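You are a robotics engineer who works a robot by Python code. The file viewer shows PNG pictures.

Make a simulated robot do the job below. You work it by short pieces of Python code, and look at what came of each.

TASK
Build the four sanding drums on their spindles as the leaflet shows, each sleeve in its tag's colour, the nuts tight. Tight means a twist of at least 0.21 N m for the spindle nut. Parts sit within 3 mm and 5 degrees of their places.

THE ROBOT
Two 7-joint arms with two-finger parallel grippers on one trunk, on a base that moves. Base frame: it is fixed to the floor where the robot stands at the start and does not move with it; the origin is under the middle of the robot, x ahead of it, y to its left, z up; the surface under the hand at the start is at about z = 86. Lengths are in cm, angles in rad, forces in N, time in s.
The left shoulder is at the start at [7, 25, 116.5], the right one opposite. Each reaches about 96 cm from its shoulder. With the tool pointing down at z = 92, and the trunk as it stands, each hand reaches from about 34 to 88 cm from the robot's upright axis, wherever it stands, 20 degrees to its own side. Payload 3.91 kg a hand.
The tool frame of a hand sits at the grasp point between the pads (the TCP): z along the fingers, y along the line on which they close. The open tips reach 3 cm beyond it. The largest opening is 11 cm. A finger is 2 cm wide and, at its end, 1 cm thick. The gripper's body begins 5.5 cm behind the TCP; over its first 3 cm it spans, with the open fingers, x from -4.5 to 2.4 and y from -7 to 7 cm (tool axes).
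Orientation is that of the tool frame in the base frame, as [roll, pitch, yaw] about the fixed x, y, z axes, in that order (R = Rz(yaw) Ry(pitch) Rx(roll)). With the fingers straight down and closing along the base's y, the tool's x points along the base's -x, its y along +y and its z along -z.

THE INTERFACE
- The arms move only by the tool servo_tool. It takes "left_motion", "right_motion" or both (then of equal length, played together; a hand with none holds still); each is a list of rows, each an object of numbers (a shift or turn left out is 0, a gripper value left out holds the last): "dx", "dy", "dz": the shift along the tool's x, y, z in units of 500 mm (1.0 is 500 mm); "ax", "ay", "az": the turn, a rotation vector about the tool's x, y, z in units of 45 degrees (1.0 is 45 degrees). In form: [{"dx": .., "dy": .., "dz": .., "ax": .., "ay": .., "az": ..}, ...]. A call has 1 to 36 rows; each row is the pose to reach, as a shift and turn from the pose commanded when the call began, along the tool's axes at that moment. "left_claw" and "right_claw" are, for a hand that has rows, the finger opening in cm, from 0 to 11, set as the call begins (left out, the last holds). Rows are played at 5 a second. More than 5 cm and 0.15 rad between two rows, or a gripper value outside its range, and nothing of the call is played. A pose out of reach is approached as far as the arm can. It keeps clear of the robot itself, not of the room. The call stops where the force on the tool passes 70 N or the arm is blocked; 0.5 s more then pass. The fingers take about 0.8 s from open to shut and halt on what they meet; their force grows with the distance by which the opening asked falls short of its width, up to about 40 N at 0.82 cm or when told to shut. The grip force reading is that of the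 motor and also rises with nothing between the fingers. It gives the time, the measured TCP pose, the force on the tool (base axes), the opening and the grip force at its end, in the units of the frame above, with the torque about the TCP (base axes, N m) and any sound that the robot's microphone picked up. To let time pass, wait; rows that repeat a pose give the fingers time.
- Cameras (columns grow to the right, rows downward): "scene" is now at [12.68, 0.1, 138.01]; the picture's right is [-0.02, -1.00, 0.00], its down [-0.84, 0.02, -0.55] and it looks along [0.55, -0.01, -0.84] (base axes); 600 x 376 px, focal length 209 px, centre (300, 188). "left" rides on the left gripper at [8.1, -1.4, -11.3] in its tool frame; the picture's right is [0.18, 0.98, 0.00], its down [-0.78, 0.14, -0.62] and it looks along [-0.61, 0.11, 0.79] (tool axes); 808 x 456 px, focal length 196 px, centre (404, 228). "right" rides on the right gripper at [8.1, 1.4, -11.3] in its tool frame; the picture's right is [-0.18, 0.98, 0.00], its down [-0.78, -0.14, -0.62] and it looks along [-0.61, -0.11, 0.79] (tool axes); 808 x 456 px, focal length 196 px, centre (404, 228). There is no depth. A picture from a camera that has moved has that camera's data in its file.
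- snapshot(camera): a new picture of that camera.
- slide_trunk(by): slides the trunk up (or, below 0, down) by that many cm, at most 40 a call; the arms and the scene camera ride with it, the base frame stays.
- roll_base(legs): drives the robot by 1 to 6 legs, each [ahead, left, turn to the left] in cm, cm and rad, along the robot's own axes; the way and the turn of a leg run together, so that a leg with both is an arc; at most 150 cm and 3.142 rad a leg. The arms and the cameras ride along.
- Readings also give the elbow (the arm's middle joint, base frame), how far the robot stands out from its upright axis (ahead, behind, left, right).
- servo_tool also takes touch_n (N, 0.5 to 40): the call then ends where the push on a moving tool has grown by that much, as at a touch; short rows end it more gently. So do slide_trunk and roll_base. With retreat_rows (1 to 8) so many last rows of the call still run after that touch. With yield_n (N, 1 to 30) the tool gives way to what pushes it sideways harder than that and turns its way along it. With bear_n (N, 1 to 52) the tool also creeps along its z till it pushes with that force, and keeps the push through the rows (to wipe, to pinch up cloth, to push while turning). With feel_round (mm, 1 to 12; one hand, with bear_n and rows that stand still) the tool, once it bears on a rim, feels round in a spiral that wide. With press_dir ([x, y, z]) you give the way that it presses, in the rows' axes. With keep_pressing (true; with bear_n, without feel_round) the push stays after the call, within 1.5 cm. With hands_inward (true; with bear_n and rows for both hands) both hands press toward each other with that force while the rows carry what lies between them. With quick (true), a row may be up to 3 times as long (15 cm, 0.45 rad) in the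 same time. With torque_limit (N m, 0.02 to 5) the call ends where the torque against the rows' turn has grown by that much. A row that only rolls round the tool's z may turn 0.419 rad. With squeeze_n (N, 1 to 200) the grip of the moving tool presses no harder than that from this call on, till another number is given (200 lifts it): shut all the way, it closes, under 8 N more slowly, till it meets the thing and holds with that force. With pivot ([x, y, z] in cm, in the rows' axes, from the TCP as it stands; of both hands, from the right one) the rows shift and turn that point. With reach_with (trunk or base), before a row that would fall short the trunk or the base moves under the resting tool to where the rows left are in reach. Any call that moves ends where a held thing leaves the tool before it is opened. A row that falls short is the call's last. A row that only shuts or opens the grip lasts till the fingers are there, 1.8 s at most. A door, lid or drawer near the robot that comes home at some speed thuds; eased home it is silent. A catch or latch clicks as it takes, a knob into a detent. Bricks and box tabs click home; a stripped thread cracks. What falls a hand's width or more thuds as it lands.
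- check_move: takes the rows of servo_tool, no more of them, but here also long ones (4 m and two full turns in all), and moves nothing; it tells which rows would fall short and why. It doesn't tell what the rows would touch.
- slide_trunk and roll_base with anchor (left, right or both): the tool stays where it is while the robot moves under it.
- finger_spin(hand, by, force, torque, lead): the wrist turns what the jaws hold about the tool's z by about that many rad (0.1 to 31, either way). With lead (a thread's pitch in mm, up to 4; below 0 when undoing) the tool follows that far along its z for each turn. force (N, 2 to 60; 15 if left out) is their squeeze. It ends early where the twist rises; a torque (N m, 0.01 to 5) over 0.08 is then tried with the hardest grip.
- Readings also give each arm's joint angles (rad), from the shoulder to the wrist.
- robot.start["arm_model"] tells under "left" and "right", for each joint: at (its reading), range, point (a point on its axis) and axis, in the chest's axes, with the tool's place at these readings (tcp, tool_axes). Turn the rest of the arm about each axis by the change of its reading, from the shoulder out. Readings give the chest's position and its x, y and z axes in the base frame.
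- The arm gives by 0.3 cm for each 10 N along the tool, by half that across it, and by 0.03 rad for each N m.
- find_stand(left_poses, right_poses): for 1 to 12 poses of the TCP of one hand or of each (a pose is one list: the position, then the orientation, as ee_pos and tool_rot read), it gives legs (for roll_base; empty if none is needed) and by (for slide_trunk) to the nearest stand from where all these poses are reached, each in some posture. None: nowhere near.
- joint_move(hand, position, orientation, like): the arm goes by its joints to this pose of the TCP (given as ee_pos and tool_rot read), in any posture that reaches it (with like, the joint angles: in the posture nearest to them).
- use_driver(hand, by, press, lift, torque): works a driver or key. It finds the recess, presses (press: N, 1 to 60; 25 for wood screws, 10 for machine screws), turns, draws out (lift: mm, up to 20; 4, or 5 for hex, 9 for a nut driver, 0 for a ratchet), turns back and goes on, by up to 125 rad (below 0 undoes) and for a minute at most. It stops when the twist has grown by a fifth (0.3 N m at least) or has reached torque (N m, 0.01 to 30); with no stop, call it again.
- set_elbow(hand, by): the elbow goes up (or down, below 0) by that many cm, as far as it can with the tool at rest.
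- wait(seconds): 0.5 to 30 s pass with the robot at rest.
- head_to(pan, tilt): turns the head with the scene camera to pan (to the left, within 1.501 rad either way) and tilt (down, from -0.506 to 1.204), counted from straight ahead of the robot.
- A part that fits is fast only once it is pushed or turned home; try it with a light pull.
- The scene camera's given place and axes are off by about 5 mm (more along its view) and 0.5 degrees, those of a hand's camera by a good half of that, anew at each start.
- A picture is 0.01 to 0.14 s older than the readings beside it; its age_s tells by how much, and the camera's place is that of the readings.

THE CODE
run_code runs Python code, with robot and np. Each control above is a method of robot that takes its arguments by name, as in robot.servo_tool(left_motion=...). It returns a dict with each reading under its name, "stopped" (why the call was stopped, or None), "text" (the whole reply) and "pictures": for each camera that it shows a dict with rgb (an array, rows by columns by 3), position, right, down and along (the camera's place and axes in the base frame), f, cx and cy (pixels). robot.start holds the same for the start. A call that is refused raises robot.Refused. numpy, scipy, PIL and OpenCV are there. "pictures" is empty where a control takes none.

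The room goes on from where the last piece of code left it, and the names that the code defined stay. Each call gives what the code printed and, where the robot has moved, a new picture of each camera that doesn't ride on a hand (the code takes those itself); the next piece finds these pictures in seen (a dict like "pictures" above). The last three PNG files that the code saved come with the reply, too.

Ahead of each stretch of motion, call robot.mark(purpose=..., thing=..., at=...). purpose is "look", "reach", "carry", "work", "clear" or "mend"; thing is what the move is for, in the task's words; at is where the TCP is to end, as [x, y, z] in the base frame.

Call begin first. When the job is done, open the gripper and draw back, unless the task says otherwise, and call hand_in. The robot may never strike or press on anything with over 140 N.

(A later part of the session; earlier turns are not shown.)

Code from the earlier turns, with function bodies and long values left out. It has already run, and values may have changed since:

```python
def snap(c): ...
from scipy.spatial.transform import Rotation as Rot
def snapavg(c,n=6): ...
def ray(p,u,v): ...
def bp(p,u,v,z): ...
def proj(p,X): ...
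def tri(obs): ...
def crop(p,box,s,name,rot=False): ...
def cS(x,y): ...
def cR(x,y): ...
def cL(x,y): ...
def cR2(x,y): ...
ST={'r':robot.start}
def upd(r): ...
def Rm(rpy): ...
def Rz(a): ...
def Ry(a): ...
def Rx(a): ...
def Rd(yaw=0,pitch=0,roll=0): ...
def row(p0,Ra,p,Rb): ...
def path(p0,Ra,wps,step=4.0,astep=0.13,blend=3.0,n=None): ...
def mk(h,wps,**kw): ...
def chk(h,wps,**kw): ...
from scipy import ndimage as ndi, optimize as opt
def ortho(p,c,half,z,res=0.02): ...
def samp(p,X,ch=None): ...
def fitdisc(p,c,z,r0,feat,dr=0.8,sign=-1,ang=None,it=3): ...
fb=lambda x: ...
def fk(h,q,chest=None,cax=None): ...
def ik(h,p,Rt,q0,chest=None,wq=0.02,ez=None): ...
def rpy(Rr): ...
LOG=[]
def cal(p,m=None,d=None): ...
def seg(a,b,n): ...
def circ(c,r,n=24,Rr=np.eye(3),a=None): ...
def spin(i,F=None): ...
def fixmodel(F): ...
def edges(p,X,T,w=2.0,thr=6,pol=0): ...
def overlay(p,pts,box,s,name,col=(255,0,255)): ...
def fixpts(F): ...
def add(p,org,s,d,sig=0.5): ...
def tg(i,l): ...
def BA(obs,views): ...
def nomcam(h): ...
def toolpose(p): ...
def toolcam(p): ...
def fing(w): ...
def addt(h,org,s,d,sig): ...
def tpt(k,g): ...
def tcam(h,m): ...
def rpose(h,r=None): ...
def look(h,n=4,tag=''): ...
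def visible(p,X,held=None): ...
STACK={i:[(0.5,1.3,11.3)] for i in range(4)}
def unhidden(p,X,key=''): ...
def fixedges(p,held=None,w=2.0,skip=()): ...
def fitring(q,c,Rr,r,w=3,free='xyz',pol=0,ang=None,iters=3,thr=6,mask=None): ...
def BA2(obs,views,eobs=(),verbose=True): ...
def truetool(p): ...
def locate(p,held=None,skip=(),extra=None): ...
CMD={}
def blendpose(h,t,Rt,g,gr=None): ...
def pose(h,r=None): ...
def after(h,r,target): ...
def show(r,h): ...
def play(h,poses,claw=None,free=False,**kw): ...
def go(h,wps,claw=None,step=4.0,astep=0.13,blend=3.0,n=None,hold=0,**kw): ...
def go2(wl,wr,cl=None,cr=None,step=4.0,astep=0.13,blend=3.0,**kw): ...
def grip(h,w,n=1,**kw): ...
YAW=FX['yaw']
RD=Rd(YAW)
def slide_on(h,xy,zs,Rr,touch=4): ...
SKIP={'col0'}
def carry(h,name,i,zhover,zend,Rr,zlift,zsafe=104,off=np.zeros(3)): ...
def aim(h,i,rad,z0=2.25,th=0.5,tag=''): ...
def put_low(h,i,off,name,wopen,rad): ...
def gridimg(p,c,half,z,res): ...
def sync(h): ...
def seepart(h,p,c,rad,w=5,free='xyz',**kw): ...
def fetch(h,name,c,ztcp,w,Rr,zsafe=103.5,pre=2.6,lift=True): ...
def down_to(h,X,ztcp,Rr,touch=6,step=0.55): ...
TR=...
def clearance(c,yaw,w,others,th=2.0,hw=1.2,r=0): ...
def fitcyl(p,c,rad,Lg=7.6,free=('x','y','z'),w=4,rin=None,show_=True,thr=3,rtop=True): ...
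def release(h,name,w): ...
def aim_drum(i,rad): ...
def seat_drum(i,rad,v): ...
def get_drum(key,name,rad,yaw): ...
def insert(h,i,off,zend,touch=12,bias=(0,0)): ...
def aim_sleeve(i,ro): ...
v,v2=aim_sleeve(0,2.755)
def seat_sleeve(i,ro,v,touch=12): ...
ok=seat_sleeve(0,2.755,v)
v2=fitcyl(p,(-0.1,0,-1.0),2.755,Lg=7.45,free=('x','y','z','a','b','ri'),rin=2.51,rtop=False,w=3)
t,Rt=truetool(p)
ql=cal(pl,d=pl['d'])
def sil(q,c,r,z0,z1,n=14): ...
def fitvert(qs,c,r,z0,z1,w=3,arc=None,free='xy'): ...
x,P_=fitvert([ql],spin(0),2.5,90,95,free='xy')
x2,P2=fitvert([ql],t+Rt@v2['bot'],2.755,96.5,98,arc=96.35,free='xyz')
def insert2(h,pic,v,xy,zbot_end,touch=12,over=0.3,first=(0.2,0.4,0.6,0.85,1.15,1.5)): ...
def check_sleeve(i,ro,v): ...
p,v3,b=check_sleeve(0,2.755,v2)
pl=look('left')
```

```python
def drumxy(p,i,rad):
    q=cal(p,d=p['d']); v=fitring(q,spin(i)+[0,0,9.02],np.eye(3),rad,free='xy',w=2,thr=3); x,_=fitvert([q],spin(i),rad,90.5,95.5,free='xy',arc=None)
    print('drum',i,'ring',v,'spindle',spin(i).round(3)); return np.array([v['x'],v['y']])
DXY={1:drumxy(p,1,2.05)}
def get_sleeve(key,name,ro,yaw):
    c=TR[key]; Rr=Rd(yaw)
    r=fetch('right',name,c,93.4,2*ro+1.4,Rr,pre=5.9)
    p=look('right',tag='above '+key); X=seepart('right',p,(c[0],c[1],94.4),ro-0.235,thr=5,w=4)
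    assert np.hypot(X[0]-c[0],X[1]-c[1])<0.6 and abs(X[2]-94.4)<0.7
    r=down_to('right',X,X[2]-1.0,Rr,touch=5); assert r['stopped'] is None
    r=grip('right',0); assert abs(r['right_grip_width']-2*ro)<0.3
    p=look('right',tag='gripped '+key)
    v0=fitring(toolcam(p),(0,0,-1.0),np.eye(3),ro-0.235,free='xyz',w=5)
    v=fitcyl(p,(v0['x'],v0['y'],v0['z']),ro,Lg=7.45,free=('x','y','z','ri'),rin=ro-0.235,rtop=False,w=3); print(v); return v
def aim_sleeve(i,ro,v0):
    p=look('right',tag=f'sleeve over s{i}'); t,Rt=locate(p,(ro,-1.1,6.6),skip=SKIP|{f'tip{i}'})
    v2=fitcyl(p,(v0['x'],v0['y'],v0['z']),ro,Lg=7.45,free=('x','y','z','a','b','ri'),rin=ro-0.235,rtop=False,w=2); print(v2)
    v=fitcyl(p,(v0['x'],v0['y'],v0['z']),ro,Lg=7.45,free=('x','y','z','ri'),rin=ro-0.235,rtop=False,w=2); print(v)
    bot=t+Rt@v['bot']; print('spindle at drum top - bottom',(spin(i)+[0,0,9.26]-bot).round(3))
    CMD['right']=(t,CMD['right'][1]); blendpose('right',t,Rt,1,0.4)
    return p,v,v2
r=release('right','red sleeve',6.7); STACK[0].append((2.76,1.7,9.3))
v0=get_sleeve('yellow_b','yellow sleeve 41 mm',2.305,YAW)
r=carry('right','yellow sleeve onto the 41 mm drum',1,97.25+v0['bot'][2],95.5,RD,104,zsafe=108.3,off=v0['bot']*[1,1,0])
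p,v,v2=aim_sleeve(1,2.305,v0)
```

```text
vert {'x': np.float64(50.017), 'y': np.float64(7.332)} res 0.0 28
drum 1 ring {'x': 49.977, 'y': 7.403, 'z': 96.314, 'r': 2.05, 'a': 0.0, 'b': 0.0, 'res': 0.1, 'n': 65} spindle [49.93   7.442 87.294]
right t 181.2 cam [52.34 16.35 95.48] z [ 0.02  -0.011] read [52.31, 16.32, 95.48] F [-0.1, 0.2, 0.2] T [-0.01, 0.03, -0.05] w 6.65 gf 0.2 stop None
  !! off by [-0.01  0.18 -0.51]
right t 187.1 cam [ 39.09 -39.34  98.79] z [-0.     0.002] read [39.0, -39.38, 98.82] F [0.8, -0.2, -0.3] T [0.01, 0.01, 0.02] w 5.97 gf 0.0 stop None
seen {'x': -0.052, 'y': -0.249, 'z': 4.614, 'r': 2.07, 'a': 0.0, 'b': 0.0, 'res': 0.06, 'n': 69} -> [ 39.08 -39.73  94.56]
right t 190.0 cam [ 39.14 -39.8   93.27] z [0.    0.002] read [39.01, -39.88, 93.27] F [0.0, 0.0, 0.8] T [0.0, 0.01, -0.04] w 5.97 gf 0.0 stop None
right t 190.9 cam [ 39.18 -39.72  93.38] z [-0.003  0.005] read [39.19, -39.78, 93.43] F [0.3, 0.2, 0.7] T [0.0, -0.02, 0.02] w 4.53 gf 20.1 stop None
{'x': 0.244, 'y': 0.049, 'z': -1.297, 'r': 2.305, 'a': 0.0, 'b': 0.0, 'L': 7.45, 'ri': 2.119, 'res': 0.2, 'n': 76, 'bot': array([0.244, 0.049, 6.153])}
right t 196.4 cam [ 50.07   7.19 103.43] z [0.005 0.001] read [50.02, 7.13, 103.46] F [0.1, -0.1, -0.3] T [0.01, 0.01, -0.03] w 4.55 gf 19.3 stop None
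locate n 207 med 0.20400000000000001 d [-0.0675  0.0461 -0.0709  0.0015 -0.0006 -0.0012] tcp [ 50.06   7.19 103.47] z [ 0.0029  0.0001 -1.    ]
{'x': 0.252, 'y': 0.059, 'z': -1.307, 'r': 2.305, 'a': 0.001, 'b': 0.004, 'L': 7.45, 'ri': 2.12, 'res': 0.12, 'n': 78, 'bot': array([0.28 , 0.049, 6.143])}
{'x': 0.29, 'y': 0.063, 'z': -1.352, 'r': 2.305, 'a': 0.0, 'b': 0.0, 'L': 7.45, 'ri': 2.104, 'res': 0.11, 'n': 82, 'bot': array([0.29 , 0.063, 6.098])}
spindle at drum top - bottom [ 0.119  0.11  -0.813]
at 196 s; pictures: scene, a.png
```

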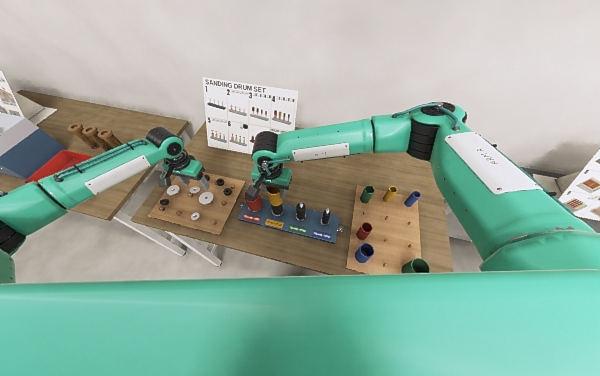

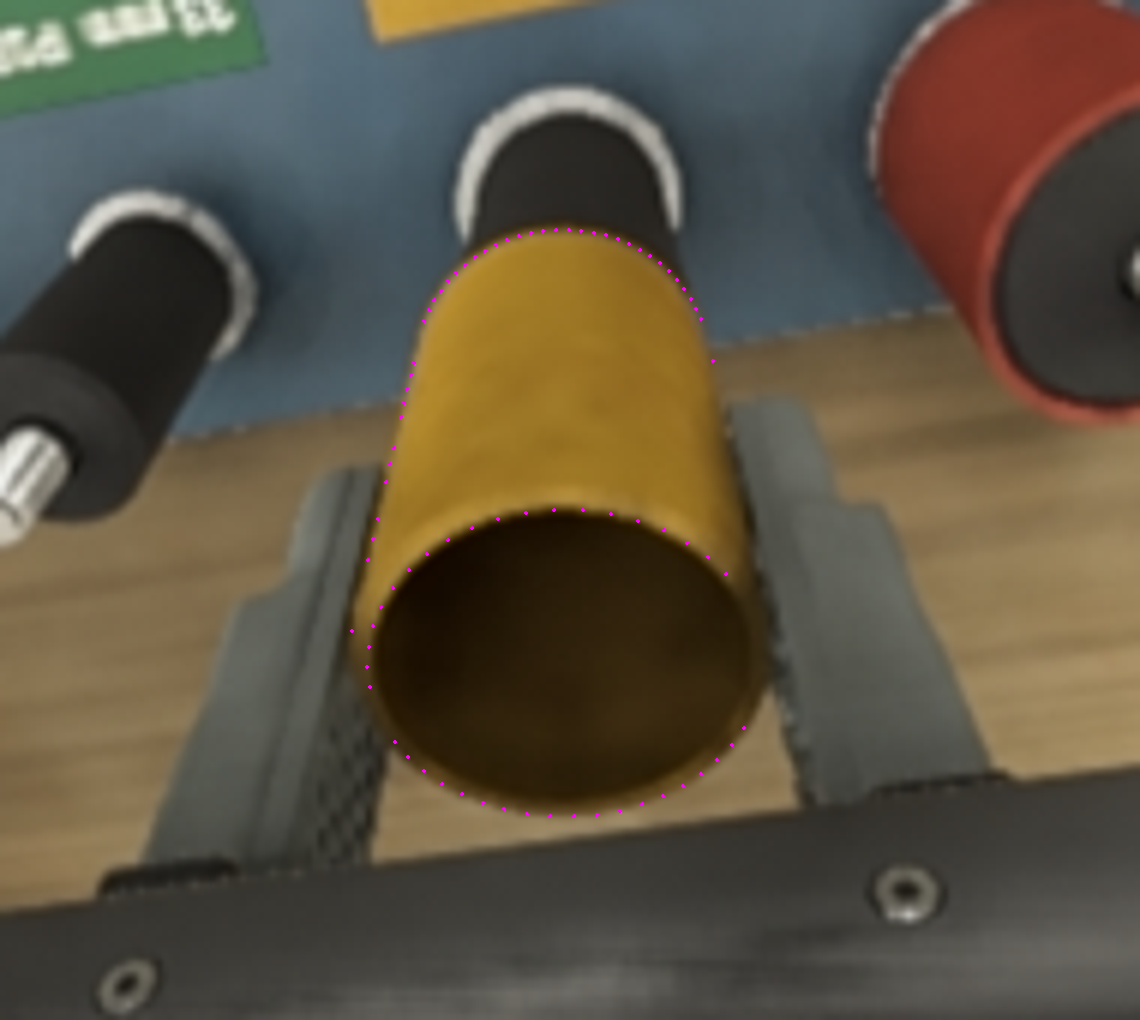

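```python
def fitsleeve(p,c,ro,free=('x','y','z'),w=3,Lg=7.45):
    tc=toolcam(p); o=tc['position']; v=dict(x=c[0],y=c[1],z=c[2],r=ro,a=0.,b=0.,L=Lg,ri=ro-0.235)
    pz=dict(p,tcp=np.zeros(3),R=np.eye(3))
    def mod(x):
        d=dict(v); d.update(zip(free,x)); Q=Rot.from_rotvec([d['a'],d['b'],0]).as_matrix(); c=np.array([d['x'],d['y'],d['z']])
        oo=Q.T@(o-c); a0=np.arctan2(oo[1],oo[0]); da=np.arccos(min(1,d['r']/np.hypot(oo[0],oo[1])))
        parts=[circ(c,d['ri'],0,Q,a0+np.linspace(-1.9,1.9,40)),circ(c,d['r'],0,Q,a0+np.pi+np.linspace(-1.1,1.1,24)),circ(c+Q[:,2]*d['L'],d['r'],0,Q,a0+np.linspace(-da,da,30)*0.9)]
        for s in (-1,1):
            e=c+Q@np.array([np.cos(a0+s*da),np.sin(a0+s*da),0])*d['r']; parts.append(seg(e+Q[:,2]*4,e+Q[:,2]*d['L'],10))
        return np.vstack([a for a,b in parts]),np.vstack([b for a,b in parts]),c+Q[:,2]*d['L']
    x=np.array([v[k] for k in free],float)
    for it in range(4):
        X,T,_=mod(x); ww=max(1.2,w*0.6**it)
        uv,n,ok=edges(tc,X,T,w=ww,thr=3)
        cen=proj(tc,X[:40].mean(0)); sg=np.sign(((uv[:40]-cen)*n[:40]).sum(1).mean())
        u2,n2,o2=edges(tc,X[:40],T[:40],w=ww,thr=3,pol=sg); uv[:40],n[:40],ok[:40]=u2,n2,o2
        vis=visible(pz,X); vis[:40]=True; vis[40:64]=proj(tc,X[40:64])[:,1]<256.5; vis[64:]|=True; ok&=vis
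        s=opt.least_squares(lambda x:(((proj(tc,mod(x)[0])-uv)*n).sum(1))[ok],x,loss='cauchy',f_scale=0.25); x=s.x
    X,T,bot=mod(x); v.update(zip(free,x)); out={k:round(float(a),3) for k,a in v.items()}; out['res']=round(float(np.median(np.abs(s.fun))),2); out['n']=int(ok.sum()); out['bot']=bot.round(3)
    overlay(tc,[X[ok]],(340,140,470,280),8,'a.png'); return out
pr=[x for x in LOG if x['tag']=='sleeve over s0'][-1]
print('red',fitsleeve(pr,(-0.1,0,-1.0),2.755,free=('x','y','z','ri')))
print(fitsleeve(p,(0.1,0,-1.05),2.305,free=('x','y','z','ri')))
print(fitsleeve(p,(0.1,0,-1.05),2.305,free=('x','y','z','a','b')))
print(fitsleeve(p,(0.1,0,-1.05),2.29,free=('x','y','z','ri')))
v=fitsleeve(p,(0.1,0,-1.05),2.305); print(v)
```

```text
red {'x': -0.082, 'y': 0.014, 'z': -0.999, 'r': 2.755, 'a': 0.0, 'b': 0.0, 'L': 7.45, 'ri': 2.505, 'res': 0.19, 'n': 97, 'bot': array([-0.082,  0.014,  6.451])}
{'x': 0.195, 'y': 0.019, 'z': -1.053, 'r': 2.305, 'a': 0.0, 'b': 0.0, 'L': 7.45, 'ri': 2.049, 'res': 0.1, 'n': 111, 'bot': array([0.195, 0.019, 6.397])}
{'x': 0.142, 'y': 0.005, 'z': -1.008, 'r': 2.305, 'a': -0.002, 'b': 0.007, 'L': 7.45, 'ri': 2.07, 'res': 0.1, 'n': 112, 'bot': array([0.192, 0.021, 6.442])}
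{'x': 0.23, 'y': 0.024, 'z': -1.101, 'r': 2.29, 'a': 0.0, 'b': 0.0, 'L': 7.45, 'ri': 2.041, 'res': 0.1, 'n': 113, 'bot': array([0.23 , 0.024, 6.349])}
{'x': 0.173, 'y': 0.013, 'z': -1.03, 'r': 2.305, 'a': 0.0, 'b': 0.0, 'L': 7.45, 'ri': 2.07, 'res': 0.18, 'n': 113, 'bot': array([0.173, 0.013, 6.42 ])}
at 196 s; pictures: a.png
```

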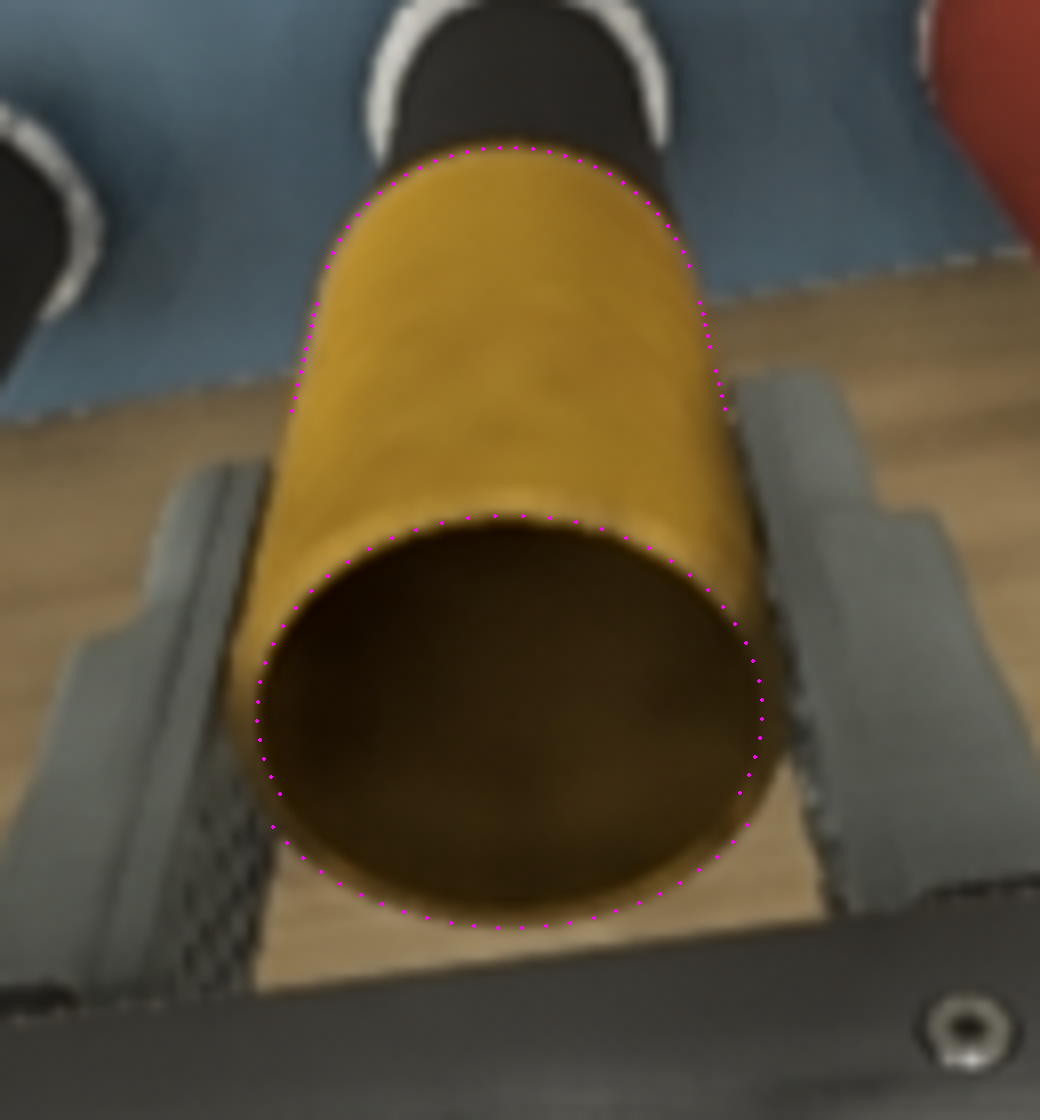

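```python
def check_sleeve(i,ro,v):
    p=look('right',tag=f'sleeve on s{i}'); crop(p,(250,60,560,290),3,'b.png')
    t,Rt=locate(p,(ro,-1.1,6.6),skip=SKIP|{f'tip{i}'})
    v3=fitsleeve(p,(v['x'],v['y'],v['z']),ro,free=('x','y','z','a','b','ri'),w=2); print(v3)
    b=(t+Rt@v3['bot']); print('bottom',b.round(2),spin(i).round(2))
    F=np.array(ST['r']['right_contact_force']); F=F*(np.abs(F)>1.5)
    CMD['right']=(t-F*[0.015,0.015,0.03],CMD['right'][1]); blendpose('right',CMD['right'][0],Rt,0,0.4)
    return p,v3,b
v['bot']=np.array([0.165,0.012,6.42])
r=insert2('right',p,v,DXY[1],89.05,touch=8,first=(0.15,0.35,0.55,0.75,0.95,1.15,1.35,1.6))
p,v3,b=check_sleeve(1,2.305,v)
```

```text
turn [-0.0001  0.0029  0.    ] shift [0.077 0.154] zend 95.47
right t 198.2 cam [ 50.19   7.37 102.88] z [-0.002  0.004] read [50.16, 7.3, 102.9] F [0.2, 0.9, -0.1] T [0.06, 0.0, -0.04] w 4.55 gf 19.1 stop stopped in row 6 (right hand): the force on the tool changed by as much as was asked; the commanded pose now lies on the row's line, as far along as the tool got
    ["stopped in row 6 (right hand): the force on the tool changed by as much as was asked; the commanded pose now lies on the row's line, as far along as the tool got"]
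locate n 204 med 0.20400000000000001 d [-0.0916 -0.0102  0.048   0.0007 -0.0024  0.0005] tcp [ 50.18   7.32 102.8 ] z [-0.003   0.0027 -1.    ]
{'x': 0.144, 'y': 0.006, 'z': -1.012, 'r': 2.305, 'a': -0.003, 'b': 0.009, 'L': 7.45, 'ri': 2.07, 'res': 0.09, 'n': 110, 'bot': array([0.208, 0.027, 6.437])}
bottom [49.97  7.42 96.37] [49.93  7.44 87.29]
at 198 s; pictures: scene, b.png, a.png
```

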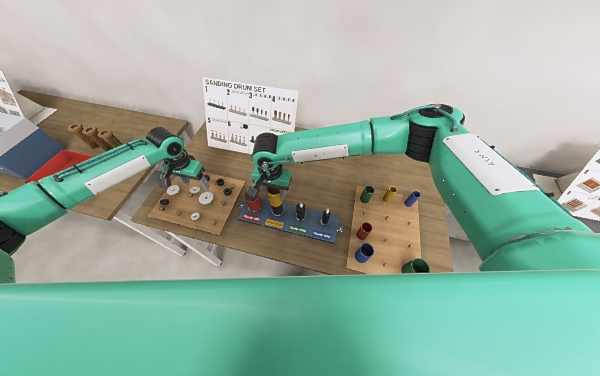

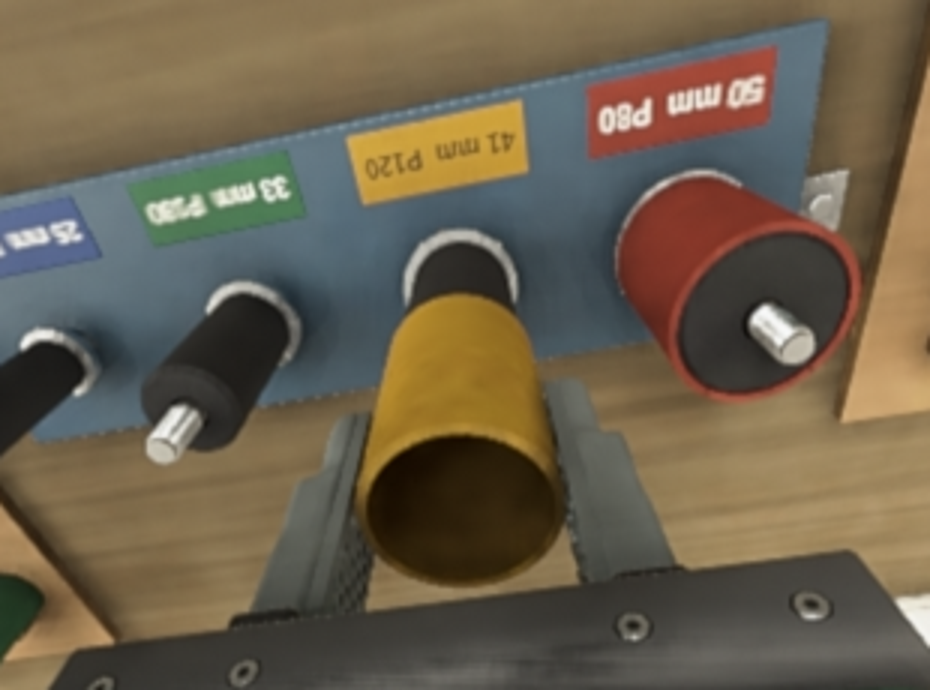

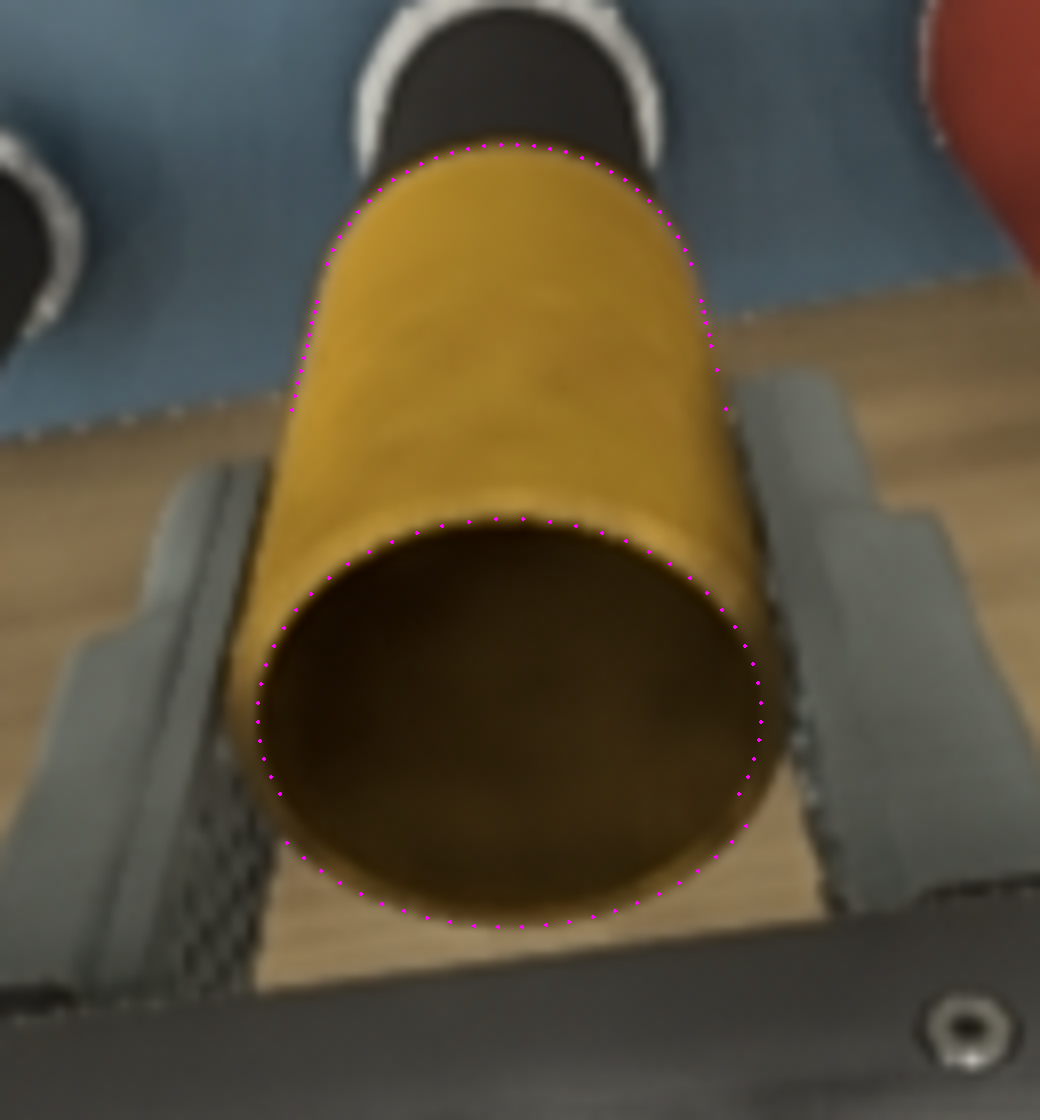

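```python
v3['b']=0.006; v3['a']=0; v3['bot']=np.array([0.19,0.018,6.437])
r=insert2('right',p,v3,(49.955,7.42),89.05,touch=16,first=(0.1,0.25,0.45,0.7,1.0,1.35))
p,v3,b=check_sleeve(1,2.305,v3)
```

```text
turn [-0.0043 -0.0088 -0.    ] shift [-0.084  0.041] zend 95.49
right t 202.7 cam [50.14  7.43 95.34] z [ 0.006 -0.005] read [50.08, 7.47, 95.35] F [-2.6, -1.1, 5.4] T [-0.04, 0.07, 0.02] w 4.55 gf 18.8 stop None
locate n 168 med 0.2 d [-0.0247  0.0625 -0.1001  0.0002  0.0007 -0.0009] tcp [50.19  7.39 95.45] z [ 0.0075 -0.0043 -1.    ]
{'x': 0.238, 'y': 0.019, 'z': -1.121, 'r': 2.305, 'a': 0.001, 'b': 0.023, 'L': 7.45, 'ri': 2.042, 'res': 0.17, 'n': 107, 'bot': array([0.409, 0.014, 6.327])}
bottom [49.84  7.48 89.12] [49.93  7.44 87.29]
at 203 s; pictures: scene, b.png, a.png
```

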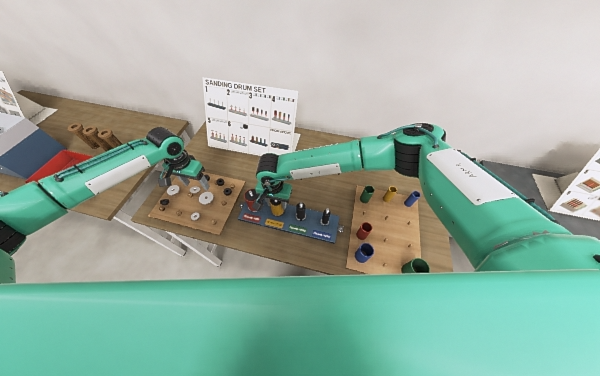

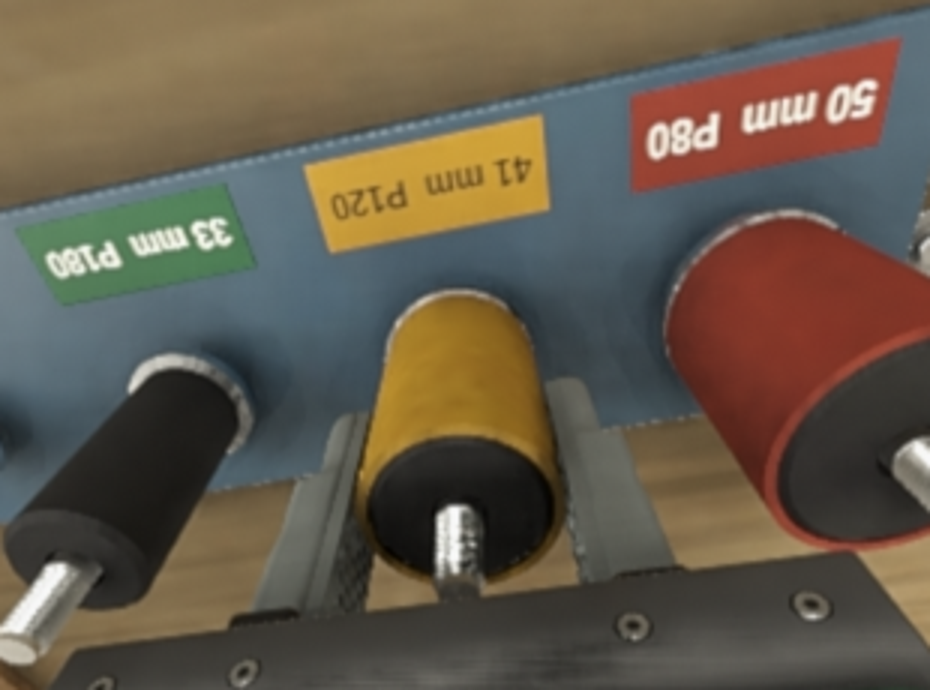

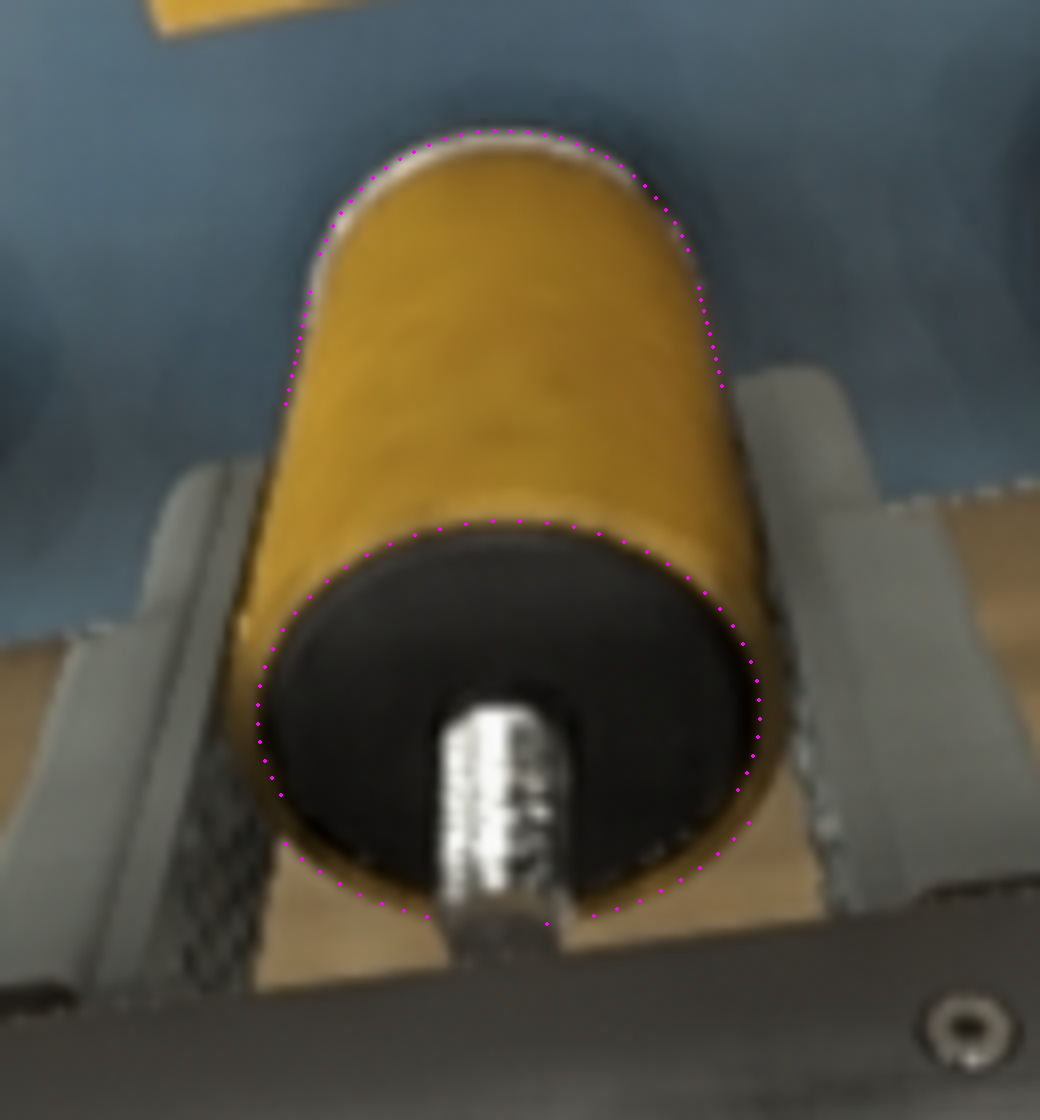

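```python
DXY[2]=drumxy(p,2,1.65)
def get_sleeve(key,name,ro,yaw):
    c=TR[key]; Rr=Rd(yaw)
    r=fetch('right',name,c,93.4,2*ro+1.4,Rr,pre=5.9)
    p=look('right',tag='above '+key); X=seepart('right',p,(c[0],c[1],94.4),ro-0.235,thr=5,w=4)
    assert np.hypot(X[0]-c[0],X[1]-c[1])<0.6 and abs(X[2]-94.4)<0.7
    r=down_to('right',X,X[2]-1.0,Rr,touch=5); assert r['stopped'] is None
    r=grip('right',0,squeeze_n=26); assert abs(r['right_grip_width']-2*ro)<0.3
    p=look('right',tag='gripped '+key)
    v=fitsleeve(p,(0,0,-1.0),ro,w=6); v=fitsleeve(p,(v['x'],v['y'],v['z']),ro,free=('x','y','z','ri'),w=2); print(v); return v
def aim_sleeve(i,ro,v0):
    p=look('right',tag=f'sleeve over s{i}'); t,Rt=locate(p,(ro,-1.1,6.6),skip=SKIP|{f'tip{i}'})
    v2=fitsleeve(p,(v0['x'],v0['y'],v0['z']),ro,free=('x','y','z','a','b'),w=2.5); print(v2)
    v=fitsleeve(p,(v0['x'],v0['y'],v0['z']),ro,free=('x','y','z','ri'),w=2.5); print(v)
    bot=t+Rt@v['bot']; print('spindle at drum top - bottom',(spin(i)+[0,0,9.26]-bot).round(3))
    CMD['right']=(t,CMD['right'][1]); blendpose('right',t,Rt,1,0.4)
    return p,v,v2
r=release('right','yellow sleeve',5.8); STACK[1].append((2.31,1.7,9.3))
v0=get_sleeve('green_s','green sleeve 33 mm',1.905,YAW)
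r=carry('right','green sleeve onto the 33 mm drum',2,97.25+v0['bot'][2],95.5,RD,104,zsafe=108.3,off=v0['bot']*[1,1,0])
p,v,v2=aim_sleeve(2,1.905,v0)
```

```text
vert {'x': np.float64(47.52), 'y': np.float64(-1.576)} res 0.0 28
drum 2 ring {'x': 47.465, 'y': -1.452, 'z': 96.314, 'r': 1.65, 'a': 0.0, 'b': 0.0, 'res': 0.1, 'n': 65} spindle [47.448 -1.414 87.294]
right t 203.7 cam [50.17  7.43 95.35] z [ 0.007 -0.005] read [50.11, 7.47, 95.35] F [0.4, 0.1, -0.5] T [0.0, 0.04, 0.02] w 5.84 gf 0.1 stop None
right t 208.3 cam [ 55.34 -27.56  99.02] z [-0.001 -0.003] read [55.23, -27.59, 99.02] F [0.8, 0.2, -0.5] T [0.02, 0.01, -0.01] w 5.24 gf 0.0 stop None
seen {'x': -0.106, 'y': -0.062, 'z': 4.94, 'r': 1.67, 'a': 0.0, 'b': 0.0, 'res': 0.05, 'n': 70} -> [ 55.53 -27.79  94.29]
right t 211.5 cam [ 55.58 -27.73  93.09] z [ 0.001 -0.003] read [55.49, -27.74, 93.14] F [-0.1, -0.1, -0.3] T [0.0, -0.01, 0.04] w 5.24 gf 0.1 stop None
right t 212.4 cam [ 55.56 -27.76  93.2 ] z [0.005 0.002] read [55.49, -27.77, 93.18] F [-0.4, 0.6, 0.5] T [0.01, -0.03, 0.03] w 3.74 gf 23.6 stop None
{'x': 0.211, 'y': 0.006, 'z': -1.152, 'r': 1.905, 'a': 0.0, 'b': 0.0, 'L': 7.45, 'ri': 1.667, 'res': 0.1, 'n': 104, 'bot': array([0.211, 0.006, 6.298])}
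right t 216.5 cam [ 47.62  -1.23 103.51] z [-0.004  0.002] read [47.58, -1.25, 103.56] F [-0.5, -0.4, 1.4] T [0.01, 0.01, -0.02] w 3.73 gf 23.5 stop None
locate n 206 med 0.196 d [-0.1255  0.084  -0.0787  0.0004 -0.0013 -0.0007] tcp [ 47.61  -1.34 103.57] z [-0.0047  0.0009 -1.    ]
{'x': 0.188, 'y': -0.004, 'z': -1.129, 'r': 1.905, 'a': -0.001, 'b': 0.009, 'L': 7.45, 'ri': 1.67, 'res': 0.1, 'n': 103, 'bot': array([0.251, 0.005, 6.32 ])}
{'x': 0.26, 'y': 0.007, 'z': -1.192, 'r': 1.905, 'a': 0.0, 'b': 0.0, 'L': 7.45, 'ri': 1.64, 'res': 0.1, 'n': 104, 'bot': array([0.26 , 0.007, 6.258])}
spindle at drum top - bottom [ 0.113 -0.155 -0.756]
at 217 s; pictures: scene, a.png
```

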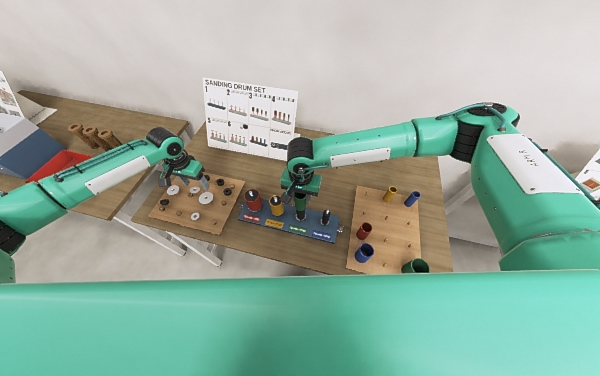

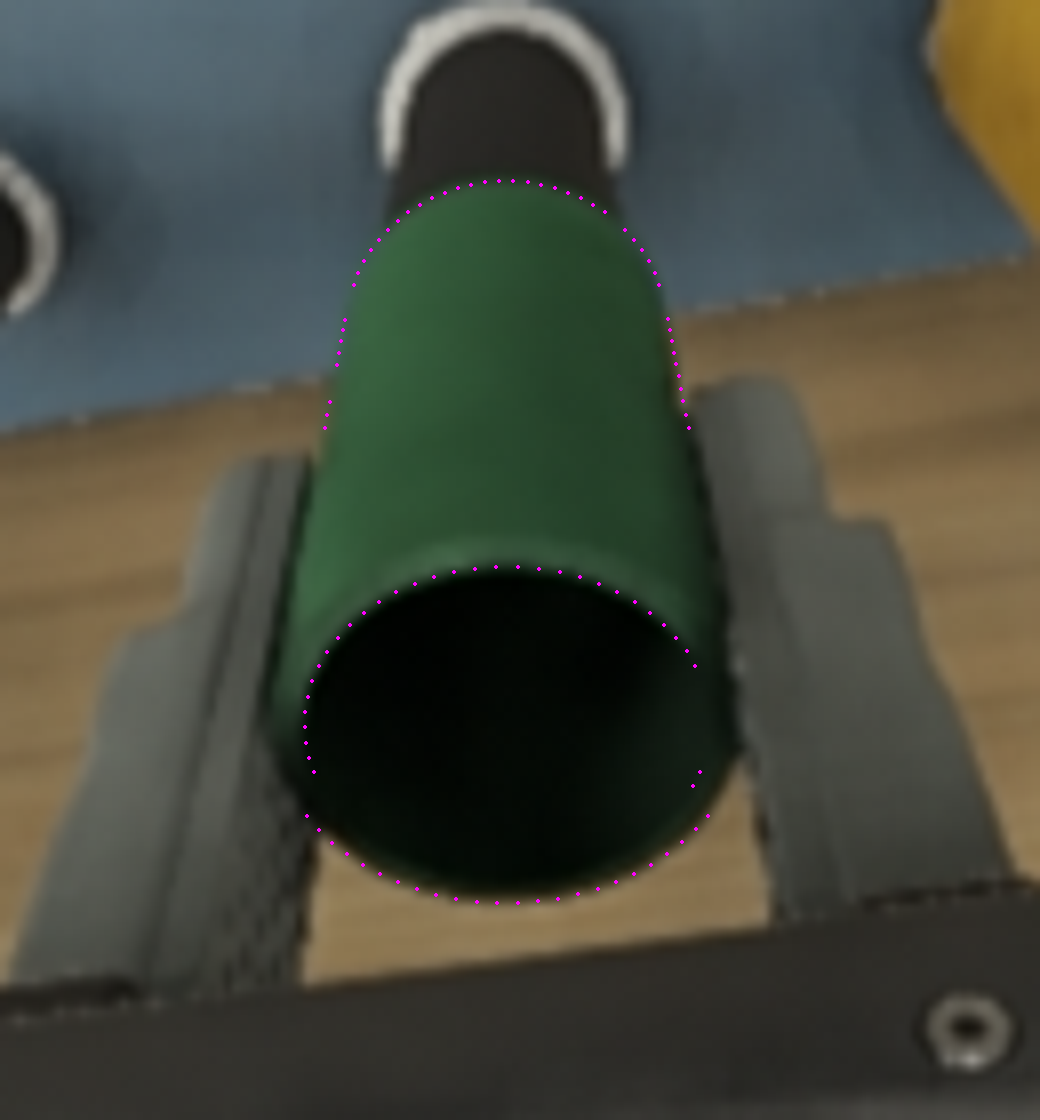

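```python
v['bot']=np.array([0.215,0.005,6.3]); v['b']=0.002
r=insert2('right',p,v,(47.435,-1.44),89.05,touch=16,first=(0.15,0.35,0.55,0.7,0.85,1.0,1.15,1.35,1.6))
p,v3,b=check_sleeve(2,1.905,v)
```

```text
turn [-0.0014 -0.0066 -0.    ] shift [ 0.016 -0.158] zend 95.35
right t 219.1 cam [ 47.62  -1.57 102.71] z [0.005 0.006] read [47.62, -1.61, 102.75] F [0.3, -0.8, 0.8] T [0.01, 0.01, 0.03] w 3.73 gf 23.6 stop stopped in row 11 (right hand): the force on the tool changed by as much as was asked; the commanded pose now lies on the row's line, as far along as the tool got
    ["stopped in row 11 (right hand): the force on the tool changed by as much as was asked; the commanded pose now lies on the row's line, as far along as the tool got"]
locate n 193 med 0.18400000000000002 d [-0.1182  0.1131  0.0977 -0.0005 -0.0009 -0.0008] tcp [ 47.7   -1.71 102.67] z [ 0.0041  0.0048 -1.    ]
{'x': 0.171, 'y': -0.017, 'z': -1.162, 'r': 1.905, 'a': -0.009, 'b': 0.014, 'L': 7.45, 'ri': 1.681, 'res': 0.1, 'n': 103, 'bot': array([0.277, 0.05 , 6.287])}
bottom [47.47 -1.55 96.38] [47.45 -1.41 87.29]
at 219 s; pictures: scene, b.png, a.png
```

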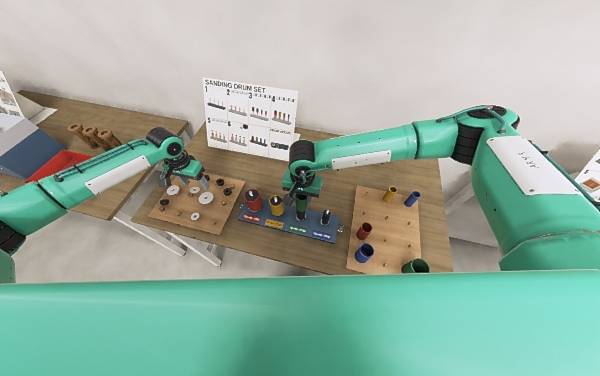

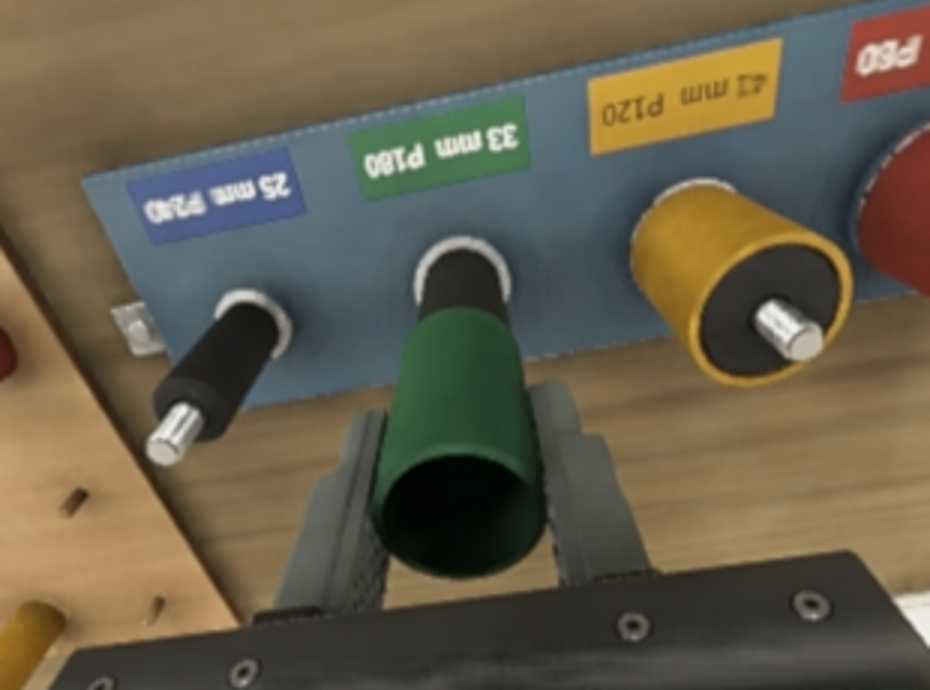

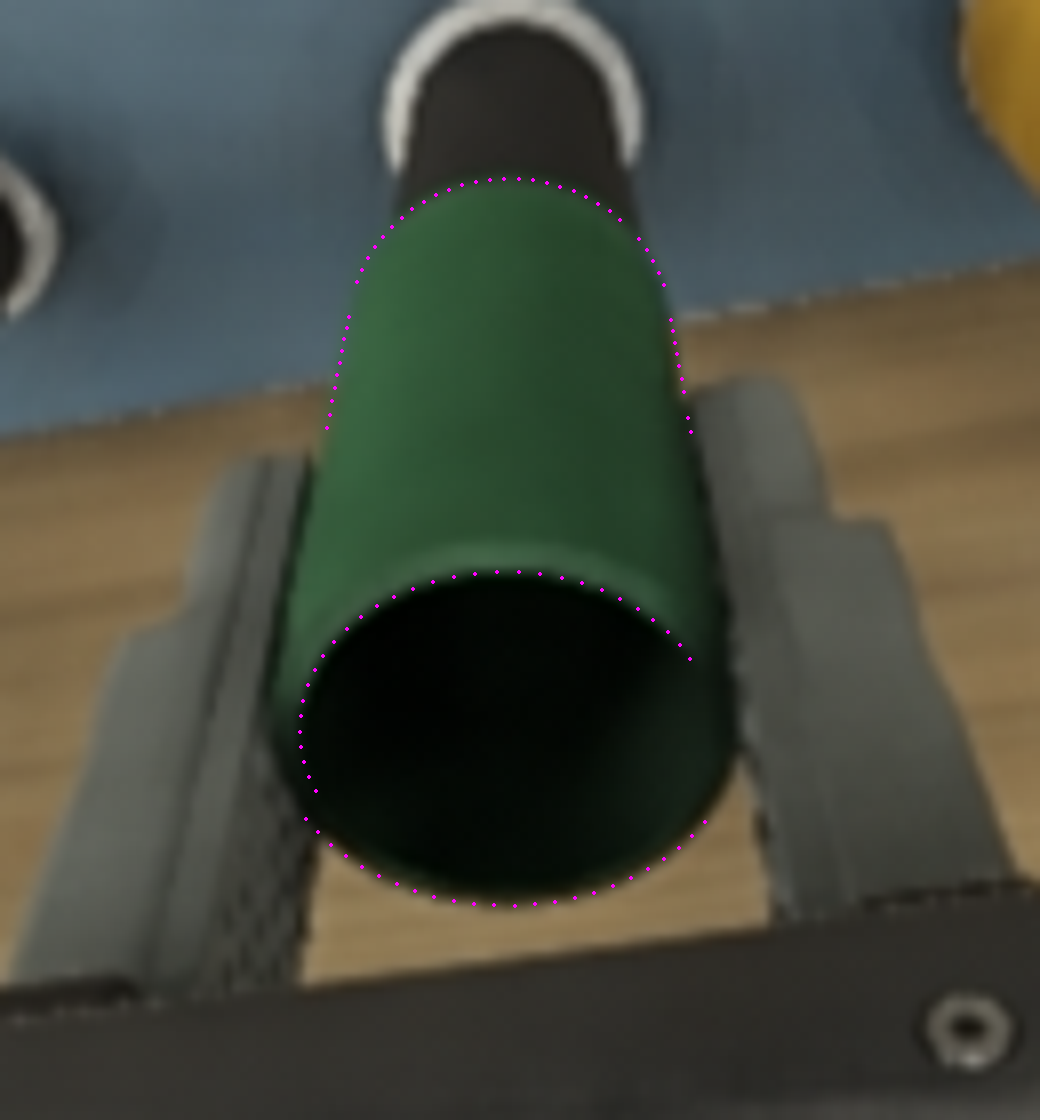

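```python
v3['a']=-0.004; v3['b']=0.007; v3['bot']=np.array([0.245,0.03,6.29])
r=insert2('right',p,v3,(47.44,-1.45),89.05,touch=16,first=(0.0,0.1,0.25,0.45,0.7,1.0,1.35))
p,v3,b=check_sleeve(2,1.905,v3)
```

```text
turn [-0.0106 -0.0016 -0.    ] shift [-0.065  0.199] zend 95.34
right t 223.9 cam [47.64 -1.42 95.24] z [ 0.007 -0.011] read [47.52, -1.53, 95.27] F [4.0, 1.8, 4.5] T [0.03, 0.04, -0.01] w 3.73 gf 23.2 stop None
locate n 132 med 0.18000000000000002 d [-0.2365 -0.0029 -0.0705 -0.0012 -0.0004  0.0006] tcp [47.62 -1.51 95.27] z [ 0.0081 -0.0114 -0.9999]
{'x': 0.175, 'y': -0.029, 'z': -1.151, 'r': 1.905, 'a': -0.007, 'b': -0.001, 'L': 7.45, 'ri': 1.692, 'res': 0.1, 'n': 107, 'bot': array([0.169, 0.027, 6.298])}
bottom [47.52 -1.51 88.97] [47.45 -1.41 87.29]
at 224 s; pictures: scene, b.png, a.png
```

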